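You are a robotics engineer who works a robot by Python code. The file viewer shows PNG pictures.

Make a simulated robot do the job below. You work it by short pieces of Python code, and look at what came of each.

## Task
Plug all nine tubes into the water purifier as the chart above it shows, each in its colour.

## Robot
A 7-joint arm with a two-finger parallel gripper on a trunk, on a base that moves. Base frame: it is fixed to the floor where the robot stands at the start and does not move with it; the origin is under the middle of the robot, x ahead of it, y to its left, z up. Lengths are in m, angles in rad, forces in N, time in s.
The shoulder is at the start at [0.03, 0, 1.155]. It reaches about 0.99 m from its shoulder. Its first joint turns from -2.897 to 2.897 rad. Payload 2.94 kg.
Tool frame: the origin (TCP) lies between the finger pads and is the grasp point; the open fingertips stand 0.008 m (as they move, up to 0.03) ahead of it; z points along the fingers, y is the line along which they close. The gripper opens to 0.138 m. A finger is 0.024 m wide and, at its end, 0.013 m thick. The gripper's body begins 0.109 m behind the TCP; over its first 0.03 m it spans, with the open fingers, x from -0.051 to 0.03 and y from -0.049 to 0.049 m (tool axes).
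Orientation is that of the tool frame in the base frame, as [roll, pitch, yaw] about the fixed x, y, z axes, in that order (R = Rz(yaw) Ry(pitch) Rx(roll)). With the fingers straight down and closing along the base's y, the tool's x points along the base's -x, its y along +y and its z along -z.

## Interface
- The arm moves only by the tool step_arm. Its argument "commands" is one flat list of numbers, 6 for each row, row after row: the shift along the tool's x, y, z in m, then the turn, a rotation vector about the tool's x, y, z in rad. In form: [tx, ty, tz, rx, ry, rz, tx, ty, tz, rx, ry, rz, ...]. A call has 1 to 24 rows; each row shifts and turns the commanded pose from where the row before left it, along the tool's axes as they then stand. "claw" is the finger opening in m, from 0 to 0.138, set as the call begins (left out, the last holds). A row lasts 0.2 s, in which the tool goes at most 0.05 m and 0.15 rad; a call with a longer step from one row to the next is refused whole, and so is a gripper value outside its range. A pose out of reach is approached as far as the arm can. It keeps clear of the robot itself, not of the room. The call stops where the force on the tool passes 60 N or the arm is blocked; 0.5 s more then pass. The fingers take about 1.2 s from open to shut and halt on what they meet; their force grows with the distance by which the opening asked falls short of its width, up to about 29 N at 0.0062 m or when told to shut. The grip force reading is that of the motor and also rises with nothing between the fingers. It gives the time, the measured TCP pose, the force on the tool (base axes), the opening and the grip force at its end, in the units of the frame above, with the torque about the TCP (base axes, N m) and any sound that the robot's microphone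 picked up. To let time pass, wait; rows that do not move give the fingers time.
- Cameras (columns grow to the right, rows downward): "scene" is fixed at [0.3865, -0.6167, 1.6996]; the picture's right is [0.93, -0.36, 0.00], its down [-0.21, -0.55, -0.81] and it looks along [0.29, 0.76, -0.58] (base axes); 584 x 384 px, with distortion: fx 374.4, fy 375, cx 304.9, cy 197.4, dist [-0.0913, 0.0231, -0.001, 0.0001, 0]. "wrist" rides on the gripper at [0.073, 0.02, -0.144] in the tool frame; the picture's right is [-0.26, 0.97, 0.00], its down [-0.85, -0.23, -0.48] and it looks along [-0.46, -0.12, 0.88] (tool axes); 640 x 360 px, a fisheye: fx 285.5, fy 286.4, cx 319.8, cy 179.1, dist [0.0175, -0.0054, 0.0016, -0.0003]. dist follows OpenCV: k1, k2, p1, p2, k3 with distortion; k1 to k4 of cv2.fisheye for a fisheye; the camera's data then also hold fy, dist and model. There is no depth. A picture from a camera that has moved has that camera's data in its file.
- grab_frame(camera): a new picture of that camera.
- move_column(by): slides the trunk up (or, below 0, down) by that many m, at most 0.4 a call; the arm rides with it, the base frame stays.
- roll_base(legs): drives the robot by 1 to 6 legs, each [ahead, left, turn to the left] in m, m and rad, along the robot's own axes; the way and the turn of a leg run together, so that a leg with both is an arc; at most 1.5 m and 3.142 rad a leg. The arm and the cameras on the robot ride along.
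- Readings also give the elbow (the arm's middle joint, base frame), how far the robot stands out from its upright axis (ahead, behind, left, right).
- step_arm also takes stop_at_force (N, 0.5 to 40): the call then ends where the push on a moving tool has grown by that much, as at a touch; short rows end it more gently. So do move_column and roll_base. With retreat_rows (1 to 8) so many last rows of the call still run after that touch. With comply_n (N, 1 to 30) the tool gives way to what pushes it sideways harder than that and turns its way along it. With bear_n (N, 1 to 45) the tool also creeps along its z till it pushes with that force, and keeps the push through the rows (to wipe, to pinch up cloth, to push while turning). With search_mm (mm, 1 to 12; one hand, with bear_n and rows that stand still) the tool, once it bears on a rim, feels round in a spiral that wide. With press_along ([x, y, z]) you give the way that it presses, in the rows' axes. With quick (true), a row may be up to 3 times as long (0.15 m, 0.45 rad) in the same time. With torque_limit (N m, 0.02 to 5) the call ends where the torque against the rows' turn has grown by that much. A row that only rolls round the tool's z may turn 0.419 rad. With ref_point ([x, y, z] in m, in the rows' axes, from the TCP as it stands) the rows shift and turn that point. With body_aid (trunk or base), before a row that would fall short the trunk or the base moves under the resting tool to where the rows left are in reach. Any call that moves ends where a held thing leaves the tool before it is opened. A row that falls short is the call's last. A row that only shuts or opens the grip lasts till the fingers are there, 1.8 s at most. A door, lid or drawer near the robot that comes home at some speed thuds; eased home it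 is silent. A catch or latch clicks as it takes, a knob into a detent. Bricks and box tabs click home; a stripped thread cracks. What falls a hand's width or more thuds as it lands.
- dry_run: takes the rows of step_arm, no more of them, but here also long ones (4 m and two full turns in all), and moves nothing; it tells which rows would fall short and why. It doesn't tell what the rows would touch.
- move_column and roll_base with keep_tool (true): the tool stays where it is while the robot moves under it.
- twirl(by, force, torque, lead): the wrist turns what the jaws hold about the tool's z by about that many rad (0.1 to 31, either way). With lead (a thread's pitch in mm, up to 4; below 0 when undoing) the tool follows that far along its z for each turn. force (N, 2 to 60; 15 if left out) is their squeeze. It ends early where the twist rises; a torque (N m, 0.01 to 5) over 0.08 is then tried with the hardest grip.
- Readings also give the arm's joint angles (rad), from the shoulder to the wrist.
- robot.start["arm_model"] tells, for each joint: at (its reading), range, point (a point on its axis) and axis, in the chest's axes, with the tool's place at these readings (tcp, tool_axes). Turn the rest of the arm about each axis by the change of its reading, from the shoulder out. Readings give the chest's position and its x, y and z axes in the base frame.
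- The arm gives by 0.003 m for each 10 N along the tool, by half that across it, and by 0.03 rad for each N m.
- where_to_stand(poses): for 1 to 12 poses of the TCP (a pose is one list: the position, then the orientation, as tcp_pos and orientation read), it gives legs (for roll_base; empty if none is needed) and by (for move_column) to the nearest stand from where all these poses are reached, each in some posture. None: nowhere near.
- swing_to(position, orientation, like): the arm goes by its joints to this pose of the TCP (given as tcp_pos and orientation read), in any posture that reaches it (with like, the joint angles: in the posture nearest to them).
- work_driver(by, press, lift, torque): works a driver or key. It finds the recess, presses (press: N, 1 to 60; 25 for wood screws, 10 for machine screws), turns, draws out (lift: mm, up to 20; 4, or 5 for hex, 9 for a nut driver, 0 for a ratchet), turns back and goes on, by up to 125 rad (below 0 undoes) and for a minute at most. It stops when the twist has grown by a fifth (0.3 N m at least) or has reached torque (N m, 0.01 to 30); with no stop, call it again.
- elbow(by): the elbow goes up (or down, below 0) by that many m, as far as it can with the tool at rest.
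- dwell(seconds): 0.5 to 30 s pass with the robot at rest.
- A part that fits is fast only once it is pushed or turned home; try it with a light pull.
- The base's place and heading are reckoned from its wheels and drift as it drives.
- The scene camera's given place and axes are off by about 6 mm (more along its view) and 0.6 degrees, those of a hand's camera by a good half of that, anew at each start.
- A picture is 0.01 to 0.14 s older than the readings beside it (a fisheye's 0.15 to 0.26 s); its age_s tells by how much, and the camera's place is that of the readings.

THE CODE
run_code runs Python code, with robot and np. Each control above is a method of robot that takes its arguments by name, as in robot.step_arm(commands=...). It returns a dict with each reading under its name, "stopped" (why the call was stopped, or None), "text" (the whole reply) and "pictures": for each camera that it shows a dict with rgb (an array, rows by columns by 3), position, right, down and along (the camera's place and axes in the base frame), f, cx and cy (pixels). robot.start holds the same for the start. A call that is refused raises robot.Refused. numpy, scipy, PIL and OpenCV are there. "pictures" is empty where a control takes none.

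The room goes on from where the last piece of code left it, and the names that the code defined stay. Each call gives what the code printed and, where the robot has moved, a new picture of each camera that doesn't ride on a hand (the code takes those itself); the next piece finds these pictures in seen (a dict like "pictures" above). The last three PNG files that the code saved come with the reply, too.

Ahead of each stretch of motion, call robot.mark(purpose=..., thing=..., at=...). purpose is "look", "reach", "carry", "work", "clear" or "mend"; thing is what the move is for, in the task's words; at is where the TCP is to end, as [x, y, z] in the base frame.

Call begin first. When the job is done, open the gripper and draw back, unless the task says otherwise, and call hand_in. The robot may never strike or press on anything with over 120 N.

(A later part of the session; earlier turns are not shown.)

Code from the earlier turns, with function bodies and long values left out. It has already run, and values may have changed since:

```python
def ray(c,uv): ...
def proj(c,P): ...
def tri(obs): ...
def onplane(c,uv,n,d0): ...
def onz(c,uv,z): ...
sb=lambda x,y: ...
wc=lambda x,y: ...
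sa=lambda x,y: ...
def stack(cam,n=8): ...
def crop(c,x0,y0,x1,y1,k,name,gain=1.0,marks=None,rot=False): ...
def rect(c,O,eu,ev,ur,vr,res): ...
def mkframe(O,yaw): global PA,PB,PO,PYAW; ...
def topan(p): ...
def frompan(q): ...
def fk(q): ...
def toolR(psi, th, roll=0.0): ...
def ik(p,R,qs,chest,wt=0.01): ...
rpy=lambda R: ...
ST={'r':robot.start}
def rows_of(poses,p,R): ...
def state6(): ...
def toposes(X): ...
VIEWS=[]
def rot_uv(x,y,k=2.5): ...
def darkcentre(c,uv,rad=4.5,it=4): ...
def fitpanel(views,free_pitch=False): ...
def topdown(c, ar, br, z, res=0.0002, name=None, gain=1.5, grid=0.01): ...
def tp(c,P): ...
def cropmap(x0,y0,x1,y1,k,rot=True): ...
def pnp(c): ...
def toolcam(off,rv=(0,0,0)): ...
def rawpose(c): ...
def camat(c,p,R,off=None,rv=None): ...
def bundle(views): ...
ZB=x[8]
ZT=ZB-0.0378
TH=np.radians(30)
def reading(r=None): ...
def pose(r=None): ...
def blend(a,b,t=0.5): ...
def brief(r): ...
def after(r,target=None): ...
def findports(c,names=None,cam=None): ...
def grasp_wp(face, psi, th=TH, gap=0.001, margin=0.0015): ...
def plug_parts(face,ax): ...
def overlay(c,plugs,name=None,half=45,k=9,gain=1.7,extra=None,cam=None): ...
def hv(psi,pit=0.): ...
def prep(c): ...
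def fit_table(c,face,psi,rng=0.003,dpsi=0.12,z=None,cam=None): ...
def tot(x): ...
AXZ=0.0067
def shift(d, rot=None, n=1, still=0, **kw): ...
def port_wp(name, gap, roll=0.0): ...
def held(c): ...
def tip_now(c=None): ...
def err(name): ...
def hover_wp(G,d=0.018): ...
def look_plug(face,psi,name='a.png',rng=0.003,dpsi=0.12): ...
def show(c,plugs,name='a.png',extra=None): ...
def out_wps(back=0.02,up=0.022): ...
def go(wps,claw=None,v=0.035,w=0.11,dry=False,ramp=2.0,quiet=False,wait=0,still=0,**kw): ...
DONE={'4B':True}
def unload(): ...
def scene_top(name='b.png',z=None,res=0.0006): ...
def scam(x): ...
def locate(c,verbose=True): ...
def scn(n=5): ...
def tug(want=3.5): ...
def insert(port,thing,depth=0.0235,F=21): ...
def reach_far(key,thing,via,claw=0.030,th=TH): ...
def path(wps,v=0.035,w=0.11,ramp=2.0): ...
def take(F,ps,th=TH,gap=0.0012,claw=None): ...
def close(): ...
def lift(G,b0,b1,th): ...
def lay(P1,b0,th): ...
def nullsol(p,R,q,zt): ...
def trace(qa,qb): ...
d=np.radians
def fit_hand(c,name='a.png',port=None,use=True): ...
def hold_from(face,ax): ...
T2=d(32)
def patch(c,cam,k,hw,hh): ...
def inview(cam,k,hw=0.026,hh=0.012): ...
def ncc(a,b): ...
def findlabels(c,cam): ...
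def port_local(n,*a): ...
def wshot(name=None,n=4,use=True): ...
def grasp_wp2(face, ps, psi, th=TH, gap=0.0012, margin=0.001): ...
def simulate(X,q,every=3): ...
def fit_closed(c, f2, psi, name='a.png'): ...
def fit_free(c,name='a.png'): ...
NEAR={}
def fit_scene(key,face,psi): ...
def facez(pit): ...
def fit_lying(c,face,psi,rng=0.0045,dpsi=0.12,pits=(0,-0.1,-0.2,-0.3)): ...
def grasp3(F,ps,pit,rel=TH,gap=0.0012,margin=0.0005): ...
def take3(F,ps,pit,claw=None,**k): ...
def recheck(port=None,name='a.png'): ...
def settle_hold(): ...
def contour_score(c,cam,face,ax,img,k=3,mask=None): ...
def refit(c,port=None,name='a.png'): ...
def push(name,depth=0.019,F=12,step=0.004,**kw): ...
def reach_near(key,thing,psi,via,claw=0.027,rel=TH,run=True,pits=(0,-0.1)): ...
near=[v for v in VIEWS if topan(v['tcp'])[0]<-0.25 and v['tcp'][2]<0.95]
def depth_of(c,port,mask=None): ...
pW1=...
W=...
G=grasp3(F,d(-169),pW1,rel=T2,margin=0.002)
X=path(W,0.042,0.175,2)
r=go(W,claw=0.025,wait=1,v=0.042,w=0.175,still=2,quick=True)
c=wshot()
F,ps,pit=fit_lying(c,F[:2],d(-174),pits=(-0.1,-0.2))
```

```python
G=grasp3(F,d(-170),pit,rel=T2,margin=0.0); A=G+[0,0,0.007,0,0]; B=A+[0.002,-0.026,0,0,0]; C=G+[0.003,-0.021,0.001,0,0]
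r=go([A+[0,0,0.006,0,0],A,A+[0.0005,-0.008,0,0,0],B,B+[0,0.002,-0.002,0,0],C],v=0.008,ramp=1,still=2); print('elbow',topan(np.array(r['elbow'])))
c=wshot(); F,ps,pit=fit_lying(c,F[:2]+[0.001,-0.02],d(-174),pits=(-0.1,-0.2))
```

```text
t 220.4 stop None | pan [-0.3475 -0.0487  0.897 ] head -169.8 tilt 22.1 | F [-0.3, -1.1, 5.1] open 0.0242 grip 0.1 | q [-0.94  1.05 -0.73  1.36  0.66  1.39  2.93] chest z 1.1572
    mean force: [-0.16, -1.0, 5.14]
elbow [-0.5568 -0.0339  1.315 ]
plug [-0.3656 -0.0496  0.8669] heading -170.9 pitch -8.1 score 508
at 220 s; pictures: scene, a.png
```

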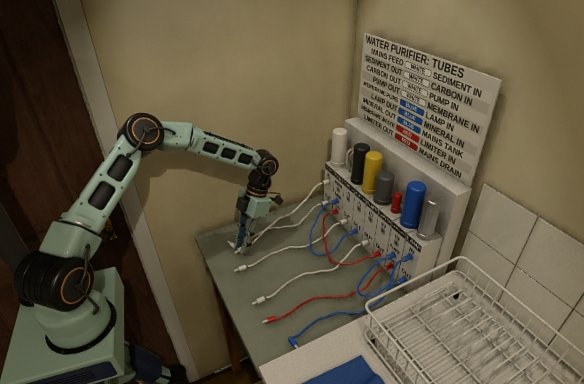

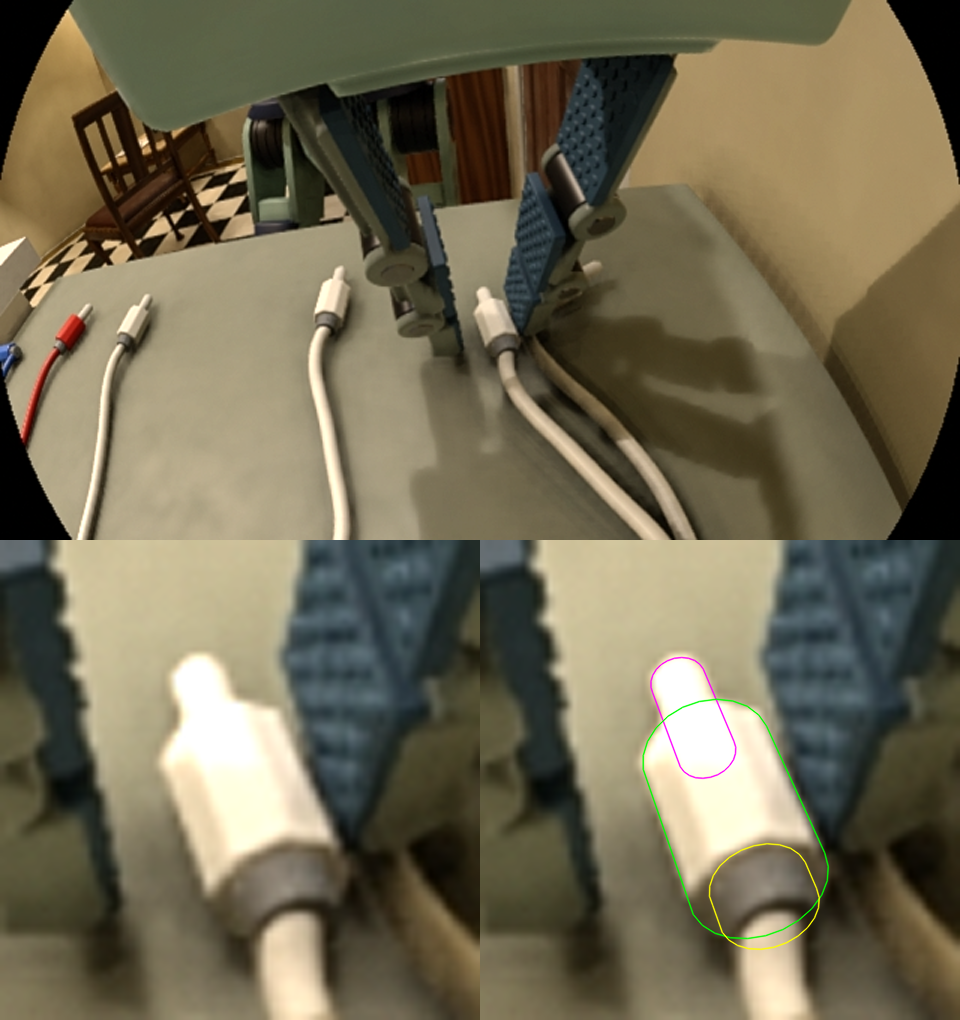

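```python
robot.mark(purpose='mend',thing='free end of the white tube from SEDIMENT IN',at=frompan([-0.338,-0.068,0.894]).tolist())
p,R=reading(); ST['est']=(p-np.array([0,0,0.0015]),R); s=state6()
A=s+[0.002,0.001,0.0045,0,0,0]; B=A+[0.004,-0.024,0,0,0,0]; C=B+[0.002,0.005,-0.001,0,0,0]
r=go([s+[0,0,0.0045,0,0,0],A,B,C],v=0.007,ramp=1,still=2)
c=wshot(); F,ps,pit=fit_lying(c,F[:2]+[0.004,-0.021],d(-171),pits=(-0.1,-0.2))
```

```text
t 222.3 stop None | pan [-0.3406 -0.0665  0.8992] head -169.9 tilt 22.1 | F [0.6, 0.2, 0.7] open 0.0242 grip 0.0 | q [-0.91  1.05 -0.73  1.35  0.64  1.39  2.91] chest z 1.1571
    mean force: [0.11, -0.36, 1.24]
plug [-0.3634 -0.069   0.8669] heading -165.7 pitch -7.2 score 493
at 223 s; pictures: scene, a.png
```

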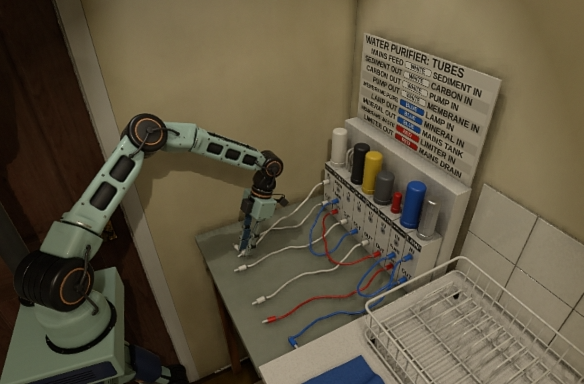

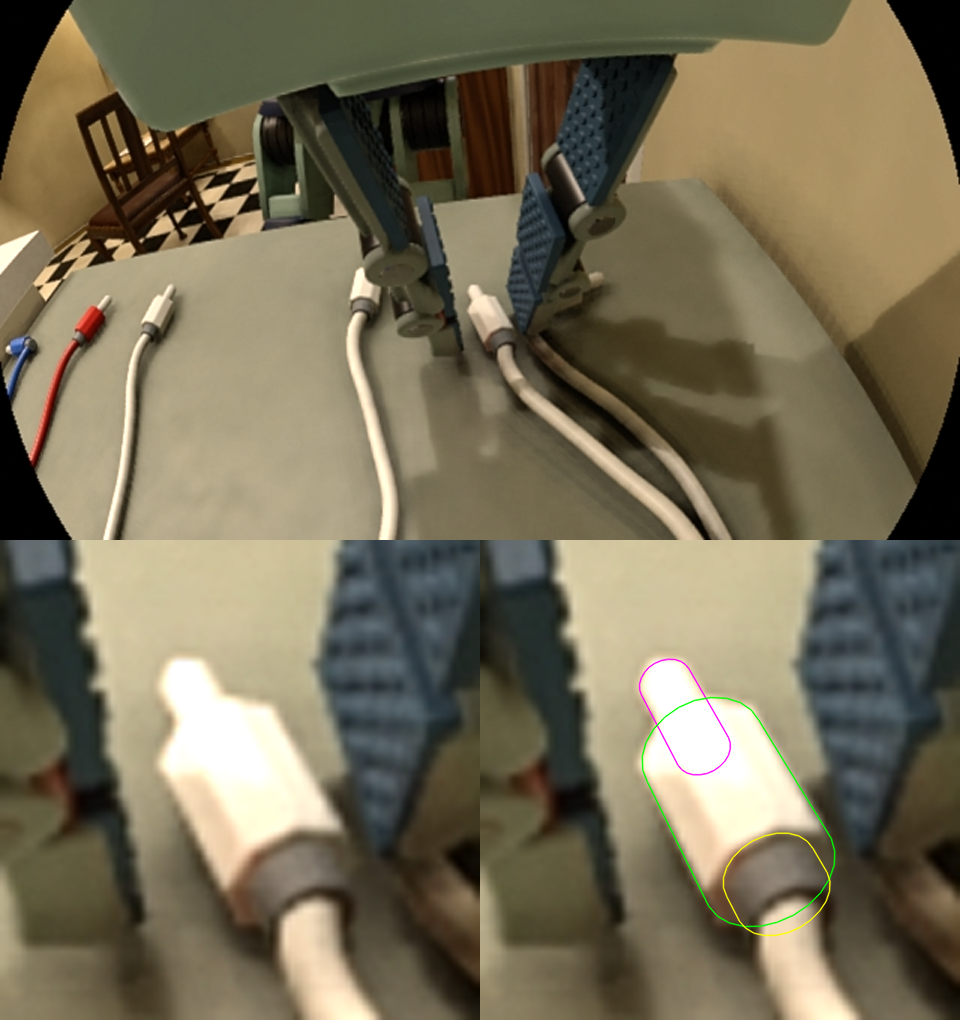

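```python
G=grasp3(F,ps,pit,rel=d(30),gap=0.0045,margin=0.0022); print(G-state6()[:5])
robot.mark(purpose='reach',thing='free end of the white tube from SEDIMENT IN',at=frompan(G[:3]).tolist())
r=go([G],v=0.008,w=0.05,ramp=0); ST['est']=reading(); hold_from(frompan(F),hv(ps,pit))
r=robot.step_arm(commands=[0]*12,claw=0.0); after(r); brief(r)
c=recheck(); 
def grip_info():
    f,a=ST['face'],ST['ax']; up=np.cross(a,[0,1,0.]); print('pad corner below axis %.1f mm, behind face %.1f mm; front corner behind face %.1f mm'%(-1e3*(np.array([0.012,0,0.0295])-f)@up,-1e3*(np.array([0.012,0,0.0295])-f)@a,-1e3*(np.array([-0.012,0,0.0295])-f)@a))
grip_info()
```

```text
[ 0.0003  0.0032 -0.0027  0.0734  0.0131]
t 223.3 stop None | pan [-0.3404 -0.0633  0.8974] head -165.8 tilt 22.9 | F [1.1, -1.0, 4.6] open 0.025 grip 0.0 | q [-0.91  1.07 -0.72  1.32  0.62  1.41  2.87] chest z 1.1572
in hand [-0.01    0.      0.0373] plug pitch in hand 30.1
t 224.4 stop None | pan [-0.3398 -0.0633  0.896 ] head -165.8 tilt 22.9 | F [-0.5, 0.9, 3.5] open 0.0149 grip 28.4 | q [-0.91  1.07 -0.72  1.32  0.62  1.41  2.86] chest z 1.1571
    mean force: [-0.11, 0.35, 3.28]
up -0.7 pitch 2.7 along 0.2 yaw 0.4 side 0.2 score 311
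pad corner below axis 3.3 mm, behind face 23.2 mm; front corner behind face 1.9 mm
at 224 s; pictures: scene, a.png
```

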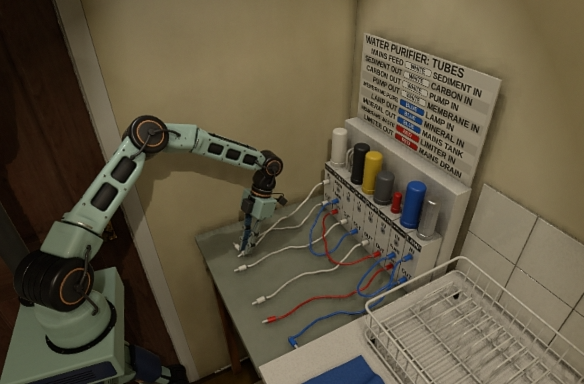

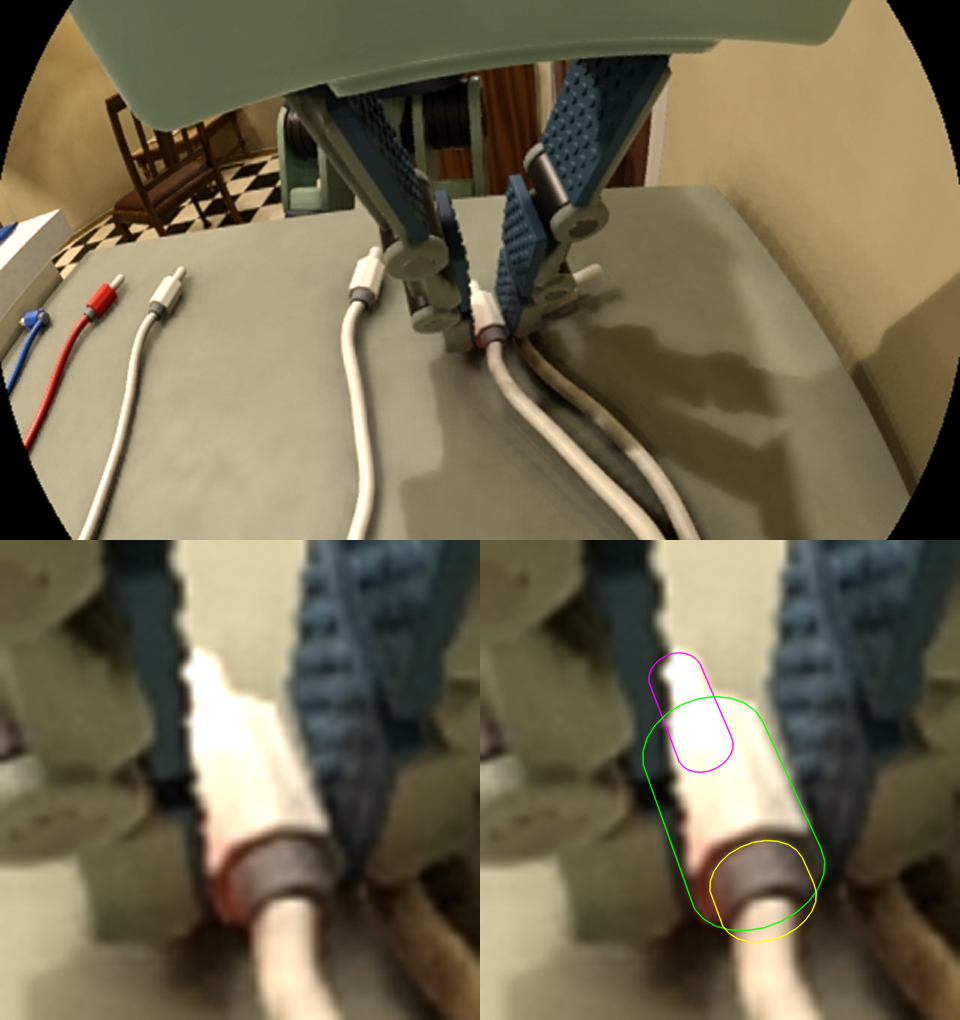

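```python
ST['face0'],ST['ax0']=ST['face'].copy(),ST['ax'].copy(); P1=port_wp('2T',0.009); print(P1); s=state6()
W=[s+[0.004,0,0.035,0,0,0],(-0.305,-0.085,0.985,d(-150),d(25)),(-0.235,-0.135,1.05,d(-100),d(26)),(-0.135,-0.10,1.055,d(-38),d(27)),P1+[-0.012,-0.002,0.008,-0.03,0,0],P1]
robot.mark(purpose='carry',thing='white tube to MAINS FEED',at=frompan(P1[:3]).tolist())
print(len(path(W,0.04,0.18,2)))
r=go(W,v=0.04,w=0.18,still=2,quick=True); print('elbow',topan(np.array(r['elbow'])))
c=recheck('2T'); grip_info()
```

```text
[-0.0512 -0.0601  1.0165 -0.0075  0.4788  0.    ]
20
t 229.0 stop None | pan [-0.0511 -0.0608  1.0168] head -0.6 tilt 27.8 | F [-1.1, -0.3, 0.4] open 0.0149 grip 29.4 | q [-0.52  0.94 -0.17  0.97 -0.01  0.78  0.33] chest z 1.1557
    mean force: [0.01, 0.08, -0.26]
elbow [-0.5077 -0.1411  1.3424]
located by 19 ports, shift mm [ 0.3  0.1 -0.3] deg [-0.04  0.06 -0.04] rms px 0.10
up -0.4 pitch 0.6 along 0.0 yaw -1.4 side -0.4 score 334
tip rel. port mm [-8.7998 -1.6406  0.3621] plug axis off deg [-1.4741  0.8419]
pad corner below axis 2.8 mm, behind face 23.3 mm; front corner behind face 1.9 mm
at 229 s; pictures: scene, a.png
```

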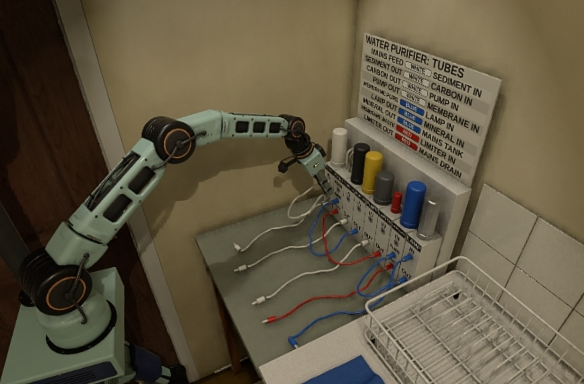

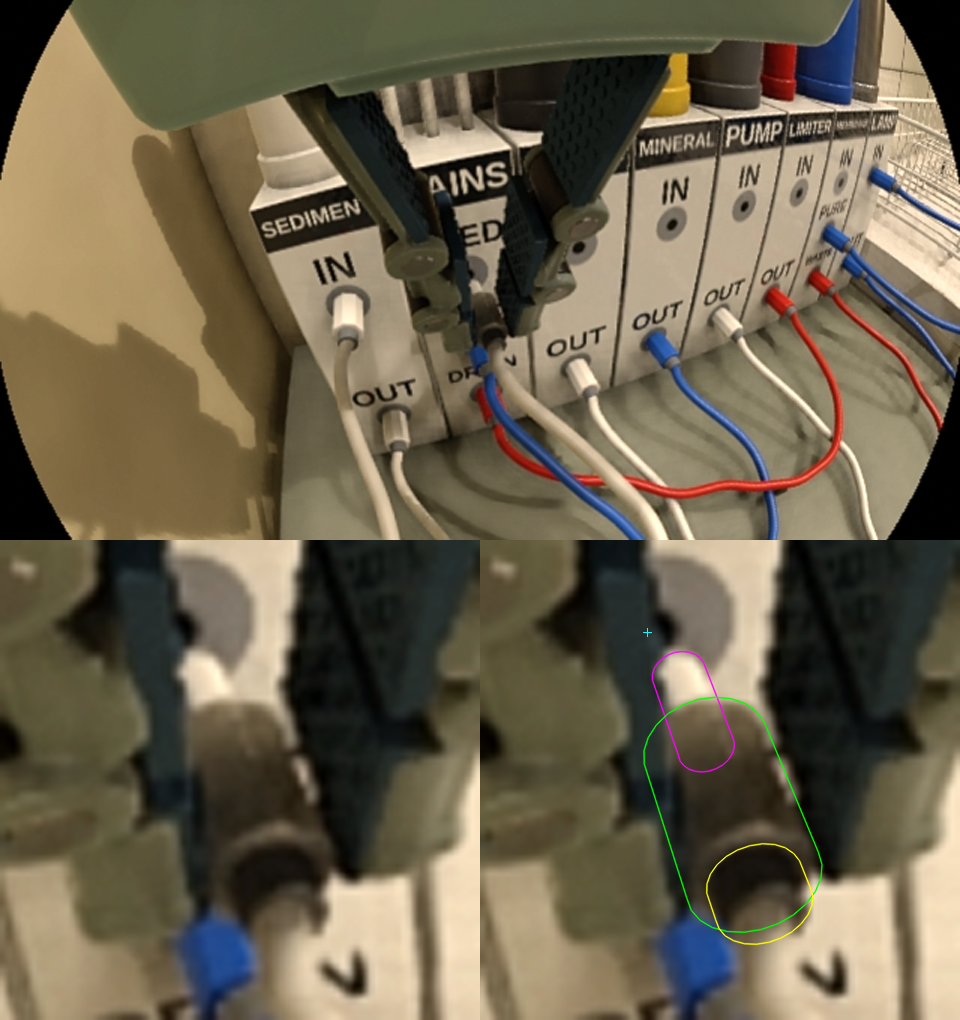

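```python
ok=insert('2T','white tube into MAINS FEED',depth=0.0245,F=22)
c=wshot(); print({k:depth_of(c,k) for k in ('1T','2T','3B')})
sc_=scn(6); topdown(sc_,(-0.46,0.0),(-0.48,0.11),ZT+AXZ,res=0.0006,name='a.png',gain=1.7,grid=0.02);
```

```text
t 231.4 stop None | pan [-0.0259 -0.0592  1.018 ] head 0.2 tilt 25.6 | F [-17.9, -4.4, 1.5] open 0.0149 grip 29.3 | q [-0.47  1.1  -0.15  0.65  0.    0.97  0.29] chest z 1.1557
    heard: snap
tip rel. port mm [15.3317 -0.0484  0.077 ]
t 232.1 stop None | pan [-0.0279 -0.0603  1.0161] head 0.3 tilt 27.4 | F [4.6, -0.9, 1.1] open 0.0149 grip 28.7 | q [-0.48  1.04 -0.16  0.78 -0.01  0.87  0.3 ] chest z 1.155
pull 4.4 N after 12.0 mm asked, hand moved 2.0 mm
located by 17 ports, shift mm [1.2 0.6 0.7] deg [-0.01  0.56 -0.08] rms px 0.13
{'1T': (np.float64(0.0), 248), '2T': (np.float64(-0.75), 289), '3B': (np.float64(-0.5), 272)}
at 232 s; pictures: scene, a.png
```

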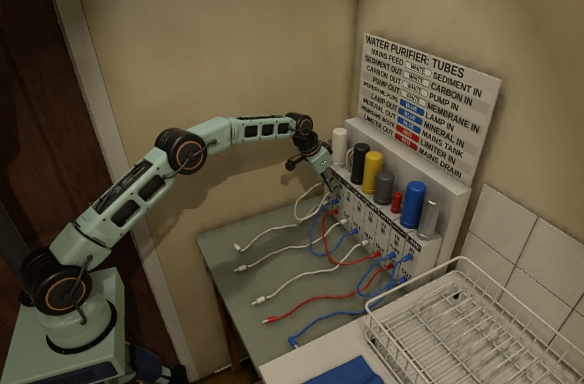

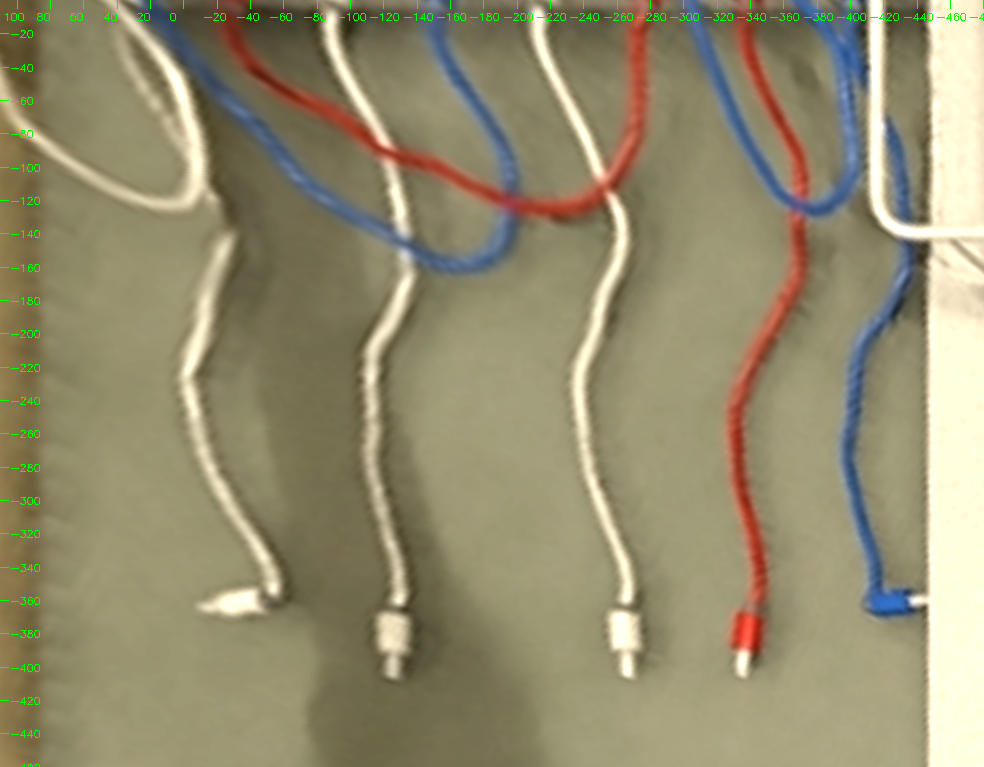

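```python
fit_scene('W3',(-0.362,-0.024),d(96))
F,ps,pit=reach_near('W3','free end of the white tube from SEDIMENT OUT',NEAR['W3'][1],[(-0.17,-0.075,1.06,d(25),d(28)),(-0.30,-0.065,1.0,d(75),TH)],claw=0.025)
c=VIEWS[-1]; topdown(c['cam'],(-0.40,-0.30),(-0.09,0.01),ZT+0.006,res=0.0002,name='b.png');
```

```text
W3 [-0.3614 -0.0283  0.867 ] 104.9 113
16 rows; every row is in reach
0 [-0.49  1.01 -0.15  0.79 -0.01  0.89  0.29] elbow [-0.49 -0.15  1.32] wrist [-0.16 -0.06  1.27] err 0.000
7 [ 0.04  0.47  0.44  1.79  0.21  0.52 -0.8 ] elbow [-0.61 -0.27  1.46] wrist [-0.33 -0.17  1.28] err 0.000
14 [ 0.29  0.8   0.73  1.85  0.04  0.68 -1.67] elbow [-0.54 -0.35  1.39] wrist [-0.32 -0.19  1.16] err 0.000
15 [ 0.29  0.83  0.73  1.84  0.01  0.69 -1.7 ] elbow [-0.53 -0.35  1.38] wrist [-0.32 -0.19  1.15] err 0.000
t 236.7 stop None | pan [-0.3557 -0.0584  0.9116] head 105.2 tilt 30.3 | F [0.3, -0.3, -0.6] open 0.0249 grip 0.1 | q [ 0.29  0.84  0.73  1.84  0.01  0.68 -1.71] chest z 1.1567
    mean force: [0.09, -0.53, -0.01]
elbow [-0.5314 -0.3517  1.3814]
plug [-0.3668 -0.0248  0.867 ] heading 97.4 pitch -2.7 score 431
at 237 s; pictures: scene, a.png, b.png
```

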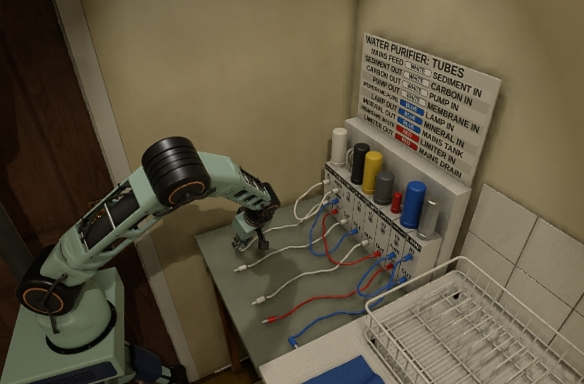

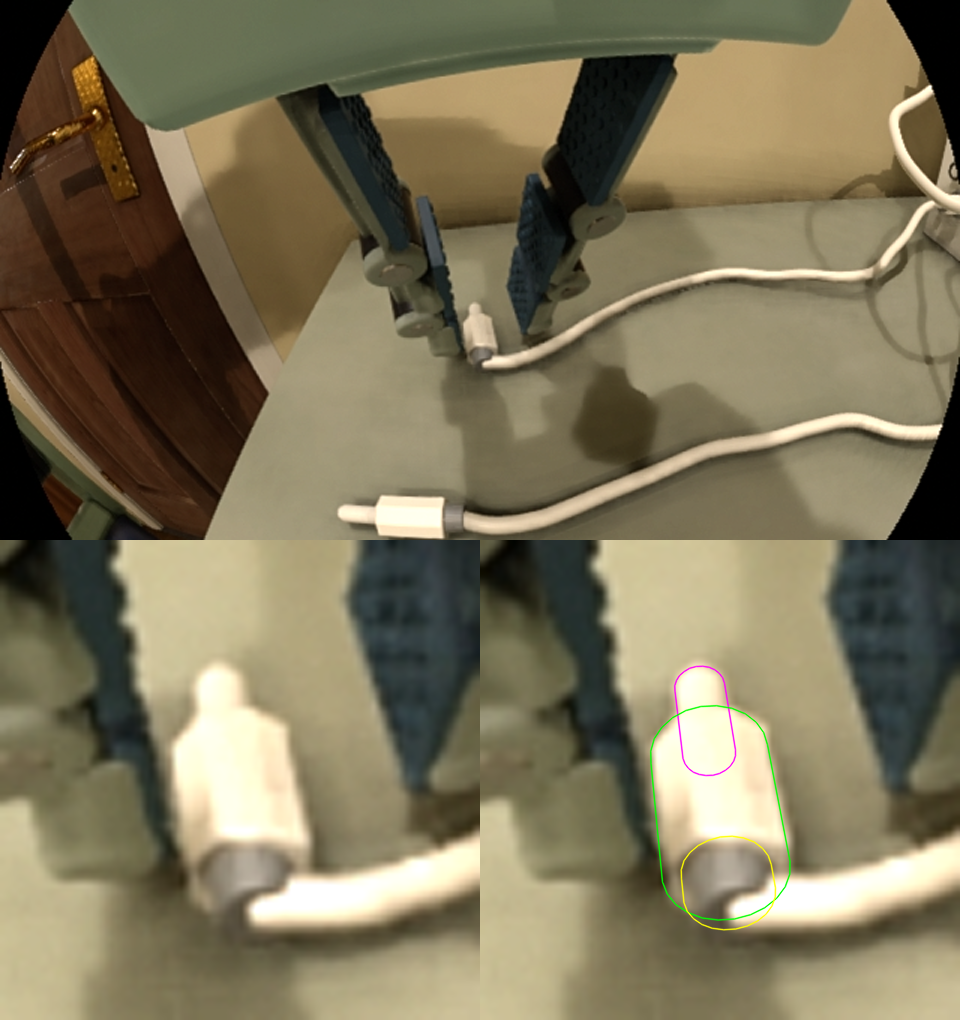

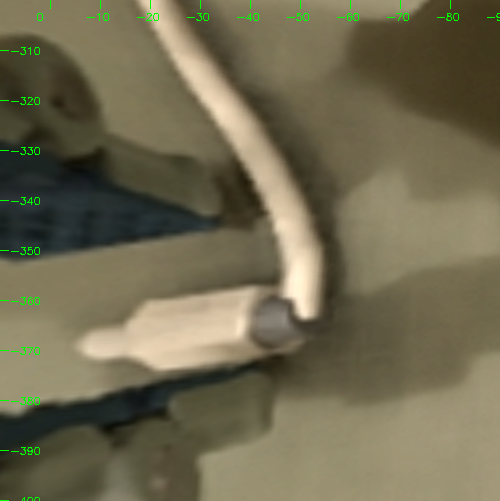

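```python
G=grasp3(F,ps+d(1.5),0,rel=d(40),gap=0.0018,margin=0.0012); print(G)
r=go([G+[0,0.001,0.01,0,0],G],v=0.01,w=0.07,ramp=1.0,claw=0.022); hold_from(frompan(F),hv(ps,0))
r=robot.step_arm(commands=[0]*12,claw=0.0); after(r,pose()); brief(r)
c=recheck(); grip_info()
```

```text
[-0.3623 -0.0538  0.8924  1.7254  0.6981]
t 238.0 stop None | pan [-0.3625 -0.0551  0.8913] head 98.9 tilt 39.8 | F [1.2, 0.0, -0.3] open 0.0216 grip 0.2 | q [ 0.44  0.97  0.81  1.9   0.09  0.58 -1.8 ] chest z 1.1567
in hand [-0.007   0.      0.0383] plug pitch in hand 39.9
t 239.1 stop None | pan [-0.3625 -0.0551  0.8914] head 98.9 tilt 39.8 | F [-0.2, 0.2, 0.0] open 0.0148 grip 28.4 | q [ 0.44  0.97  0.81  1.9   0.09  0.58 -1.8 ] chest z 1.1567
    mean force: [0.02, -0.02, -0.17]
up 0.2 pitch -0.5 along 0.0 yaw -2.4 side 0.1 score 271
pad corner below axis 5.7 mm, behind face 20.3 mm; front corner behind face 2.0 mm
at 239 s; pictures: scene, a.png
```

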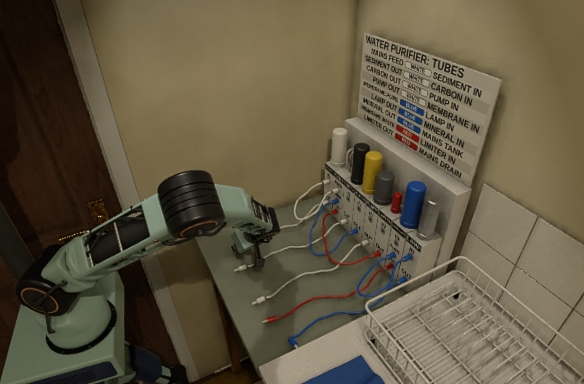

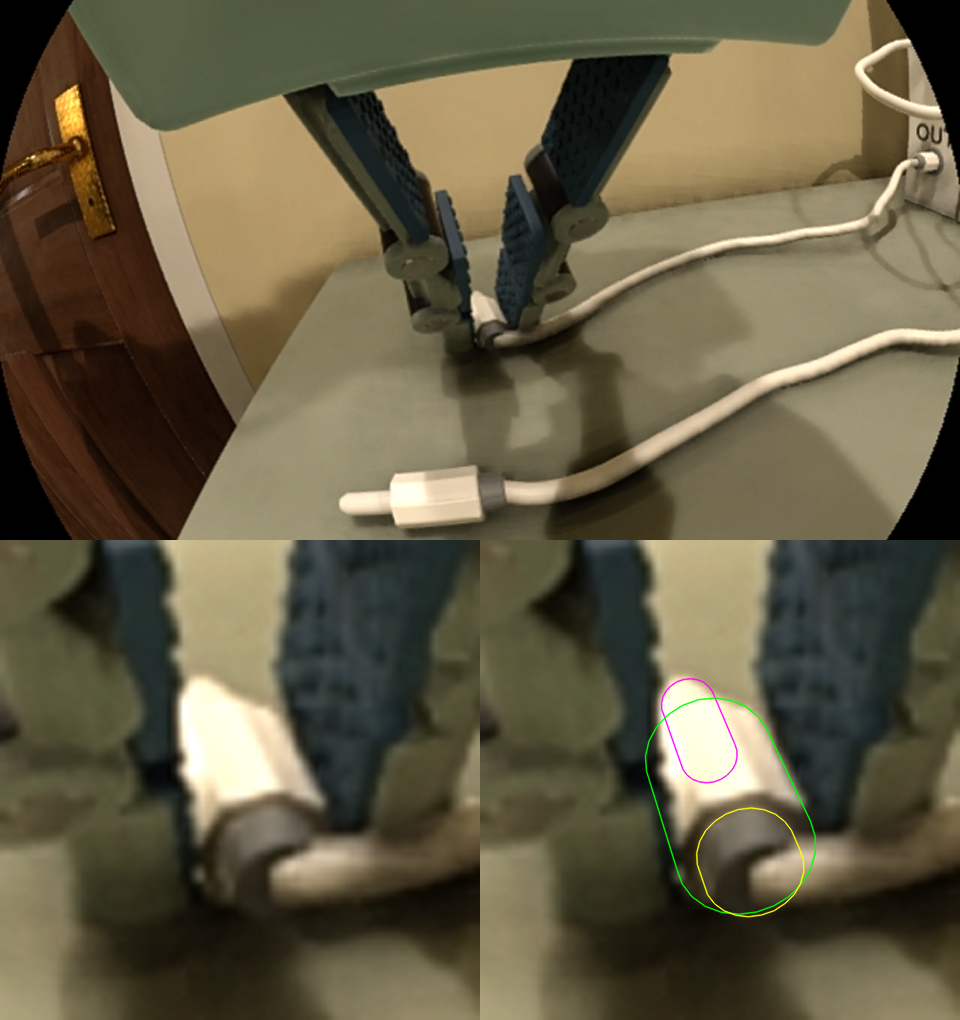

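```python
ST['ax'][1]=-0.012; ST['face'][1]=-0.0003; ST['face0'],ST['ax0']=ST['face'].copy(),ST['ax'].copy(); P1=port_wp('3T',0.009); print(P1); s=state6()
robot.mark(purpose='carry',thing='white tube to CARBON IN',at=frompan(P1[:3]).tolist())
r=go([(-0.345,-0.058,0.94,d(96),d(39)),(-0.245,-0.085,1.03,d(70),d(39))],v=0.035,w=0.12,still=1)
c=wshot('a.png',n=1,use=False); crop(scn(1),200,130,460,364,3,'b.png',1.5);
```

```text
[-0.0552 -0.1201  1.0126  0.012   0.7047  0.    ]
t 241.2 stop None | pan [-0.2441 -0.0847  1.0291] head 70.0 tilt 39.0 | F [-0.5, 0.5, 0.3] open 0.0148 grip 29.2 | q [ 0.43  0.68  0.78  1.76  0.3   0.61 -1.41] chest z 1.1568
located by 12 ports, shift mm [ 0.3 -1.5 -1. ] deg [ 0.04  0.03 -0.03] rms px 0.04
at 241 s; pictures: scene, a.png, b.png
```

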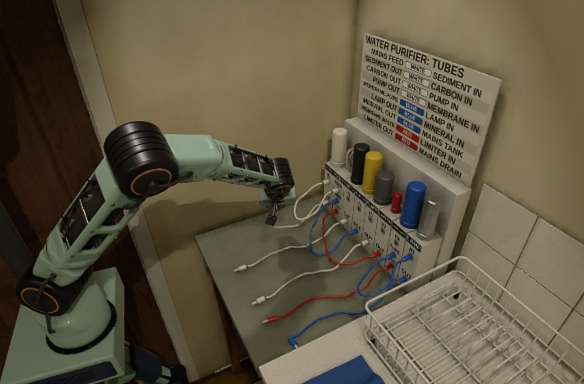

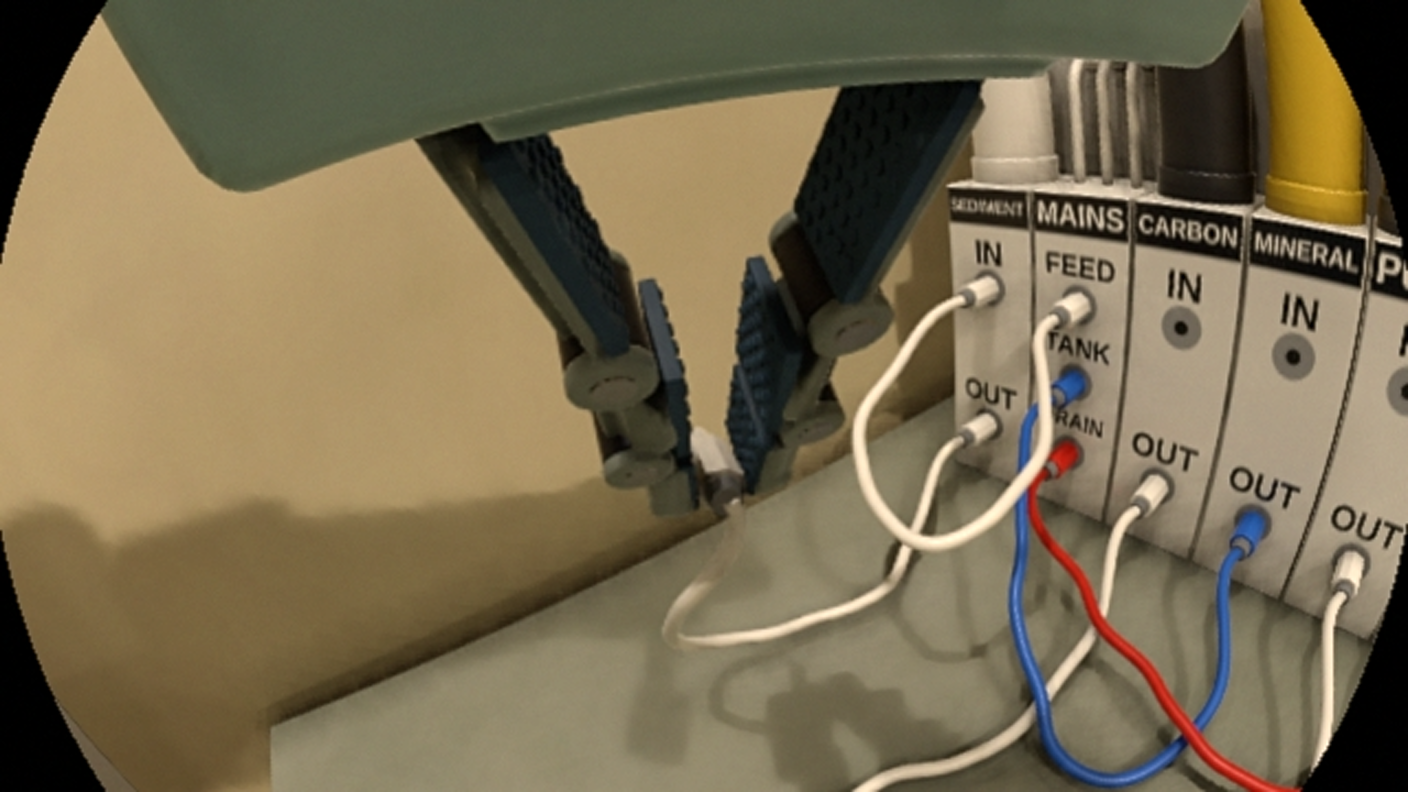

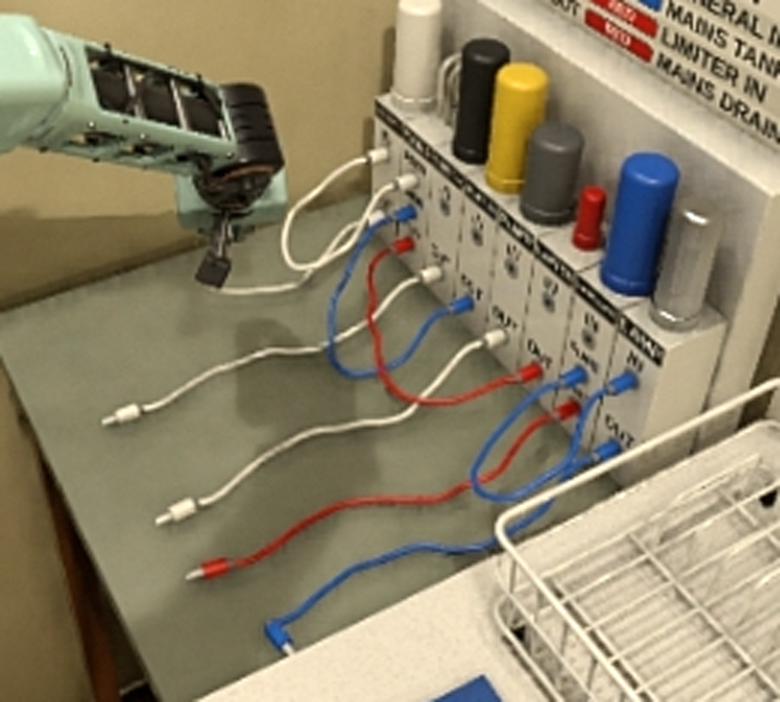

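```python
r=go([(-0.14,-0.122,1.04,d(25),d(40)),P1+[-0.012,0,0.006,0.02,0,0],P1],v=0.03,w=0.13,still=2)
c=recheck('3T'); grip_info()
```

```text
t 244.0 stop None | pan [-0.056  -0.1219  1.0135] head 0.7 tilt 40.5 | F [-0.7, 0.5, -0.3] open 0.0148 grip 28.6 | q [-0.61  0.8  -0.4   1.41  0.38  0.29 -0.04] chest z 1.1569
    mean force: [0.46, -0.56, 0.03]
located by 19 ports, shift mm [ 0.3 -0.2 -0.3] deg [-0.03 -0.03  0.04] rms px 0.08
up -0.3 pitch 0.7 along -0.1 yaw -1.0 side -0.2 score 352
tip rel. port mm [-10.3469  -2.3759   1.2915] plug axis off deg [-0.9528  0.8111]
pad corner below axis 5.4 mm, behind face 20.2 mm; front corner behind face 1.7 mm
at 244 s; pictures: scene, a.png
```

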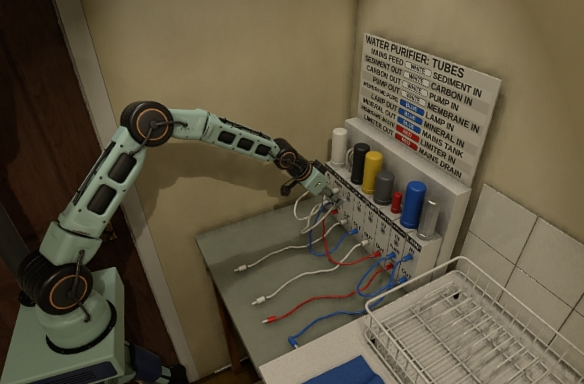

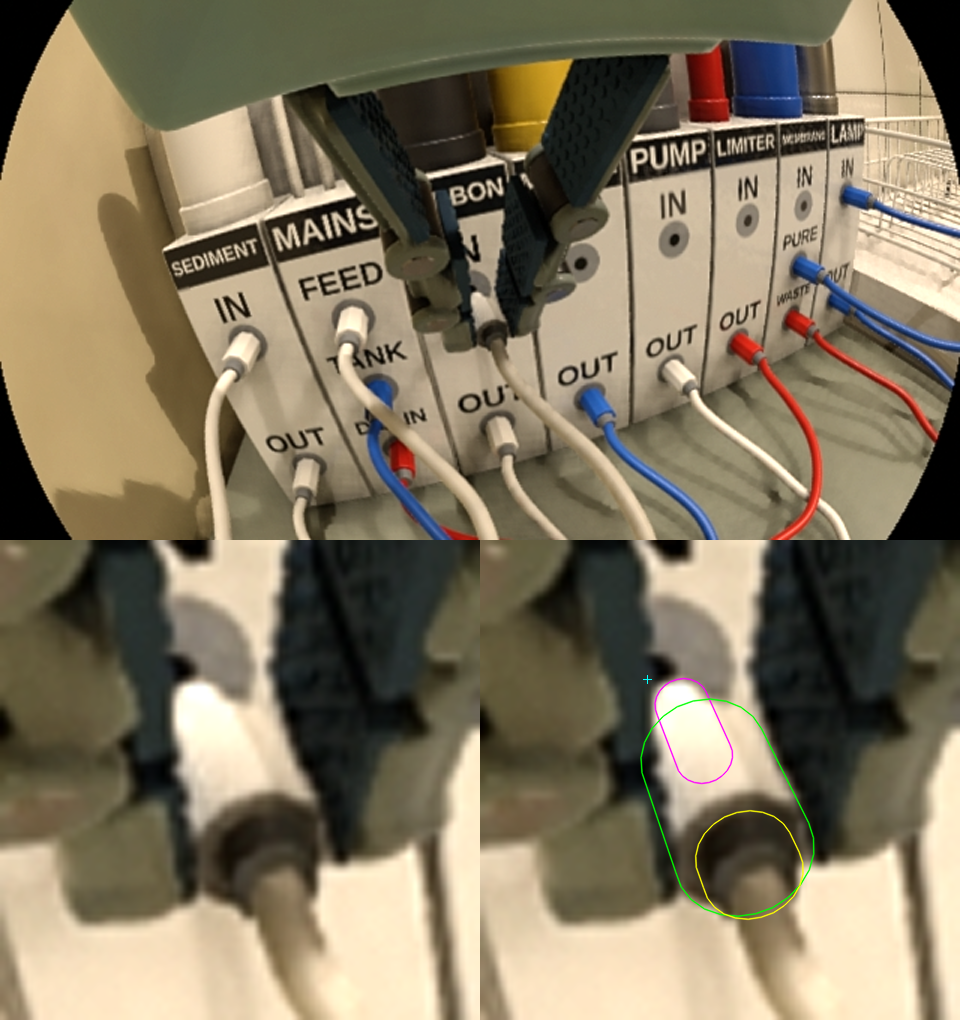

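```python
if insert('3T','white tube into CARBON IN',depth=0.0245,F=22):
    a=fit_lying(near[6],(-0.3605,-0.436),d(-86),pits=(0,)); NEAR['B1']=(a[0],a[1])
    F,ps,pit=reach_near('B1','free end of the blue tube from LAMP OUT',a[1],[(-0.17,-0.20,1.06,d(-20),d(38)),(-0.31,-0.35,1.0,d(-68),d(40))],claw=0.025,rel=d(40),pits=(0,))
    c=VIEWS[-1]; topdown(c['cam'],(-0.40,-0.30),(-0.48,-0.38),ZT+0.006,res=0.0002,name='b.png');
```

```text
t 246.3 stop None | pan [-0.0303 -0.1201  1.0138] head 0.9 tilt 38.4 | F [-18.6, -5.9, 2.7] open 0.0148 grip 29.1 | q [-0.58  0.9  -0.41  1.22  0.37  0.43 -0.02] chest z 1.1559
    heard: snap
tip rel. port mm [14.9409 -0.5945 -0.293 ]
t 247.0 stop None | pan [-0.0305 -0.1197  1.0133] head 1.0 tilt 39.9 | F [3.5, -2.1, -1.1] open 0.0148 grip 29.3 | q [-0.58  0.87 -0.4   1.27  0.37  0.37 -0.03] chest z 1.155
pull 3.2 N after 12.5 mm asked, hand moved 0.3 mm
plug [-0.3646 -0.4352  0.8672] heading -85.0 pitch 0.5 score 703
15 rows; every row is in reach
0 [-0.6   0.83 -0.41  1.31  0.36  0.37 -0.03] elbow [-0.54 -0.14  1.37] wrist [-0.21 -0.12  1.23] err 0.000
7 [-1.24  0.72 -1.18  1.95  0.33  0.41  0.65] elbow [-0.66 -0.04  1.42] wrist [-0.37 -0.16  1.26] err 0.000
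14 [-1.09  1.12 -1.15  2.08  0.58  0.5   1.11] elbow [-0.58 -0.    1.3 ] wrist [-0.38 -0.23  1.12] err 0.000
t 251.4 stop None | pan [-0.3669 -0.4009  0.9107] head -84.9 tilt 39.8 | F [-0.8, -0.1, 0.9] open 0.0246 grip 0.1 | q [-1.08  1.12 -1.14  2.08  0.58  0.49  1.11] chest z 1.1562
    mean force: [-0.18, 0.06, 0.06]
elbow [-0.5829 -0.0017  1.3062]
plug [-0.364  -0.4377  0.8671] heading -84.0 pitch 0.4 score 461
at 251 s; pictures: scene, a.png, b.png
```

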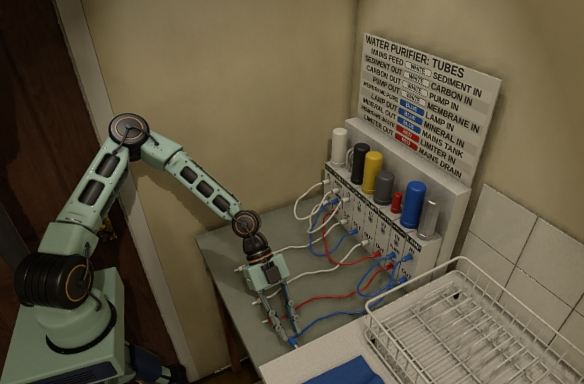

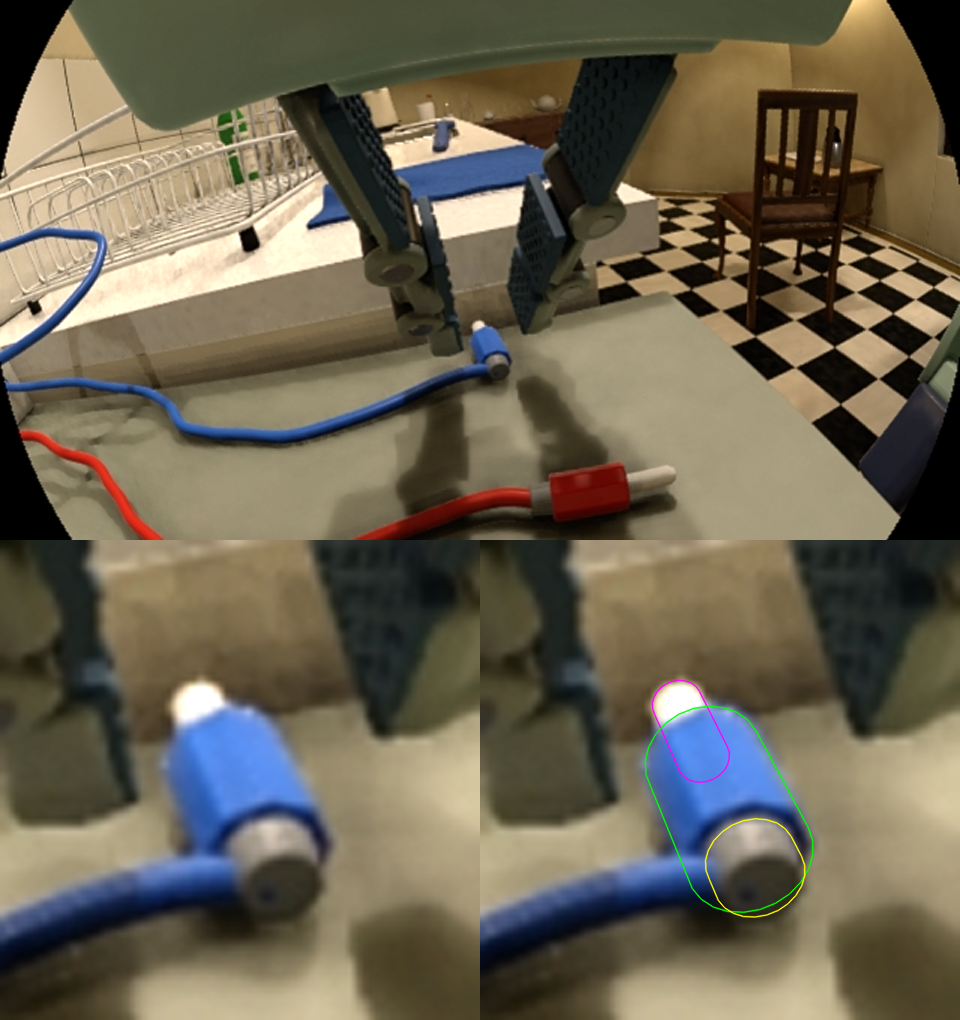

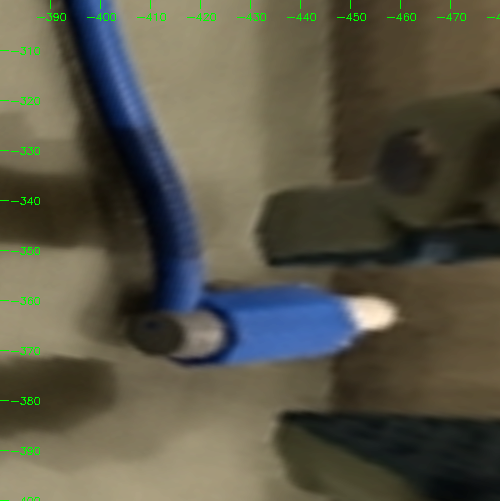

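```python
r=robot.elbow(by=0.09); after(r,pose()); brief(r); print('elbow',topan(np.array(r['elbow'])))
c=wshot(); F,ps,pit=fit_lying(c,F[:2],ps,rng=0.003,pits=(0,))
J=F[:2]-0.026*np.array([np.cos(ps),np.sin(ps)]); psi=ps-d(27); F2=np.r_[J+0.026*np.array([np.cos(psi),np.sin(psi)]),F[2]]
G=grasp3(F2,psi,0,rel=d(38),gap=0.0018,margin=0.001); print(J,G)
X=path([G+[0,0,0.017,0,0],G],0.01,0.12,1); simulate(X,np.array(r['joint angles']),4);
```

```text
t 253.0 stop None | pan [-0.3665 -0.4012  0.9109] head -84.9 tilt 39.8 | F [0.7, -0.3, 0.7] open 0.0246 grip 0.0 | q [-0.79  0.79 -0.72  2.08 -0.48  0.47  2.02] chest z 1.1557
elbow [-0.5674 -0.1022  1.39  ]
plug [-0.3638 -0.4378  0.867 ] heading -84.1 pitch 0.2 score 469
[-0.3664 -0.4119] [-0.3655 -0.4095  0.8927 -1.9393  0.6632]
0 [-0.76  0.79 -0.7   2.04 -0.45  0.52  2.02] elbow [-0.56 -0.11  1.39] wrist [-0.37 -0.23  1.12] err 0.000
4 [-0.6   0.87 -0.62  1.8  -0.22  0.84  2.08] elbow [-0.53 -0.14  1.37] wrist [-0.31 -0.25  1.12] err 0.000
6 [-0.59  0.9  -0.61  1.79 -0.21  0.81  2.09] elbow [-0.52 -0.14  1.36] wrist [-0.31 -0.25  1.11] err 0.000
at 253 s; pictures: scene, a.png
```

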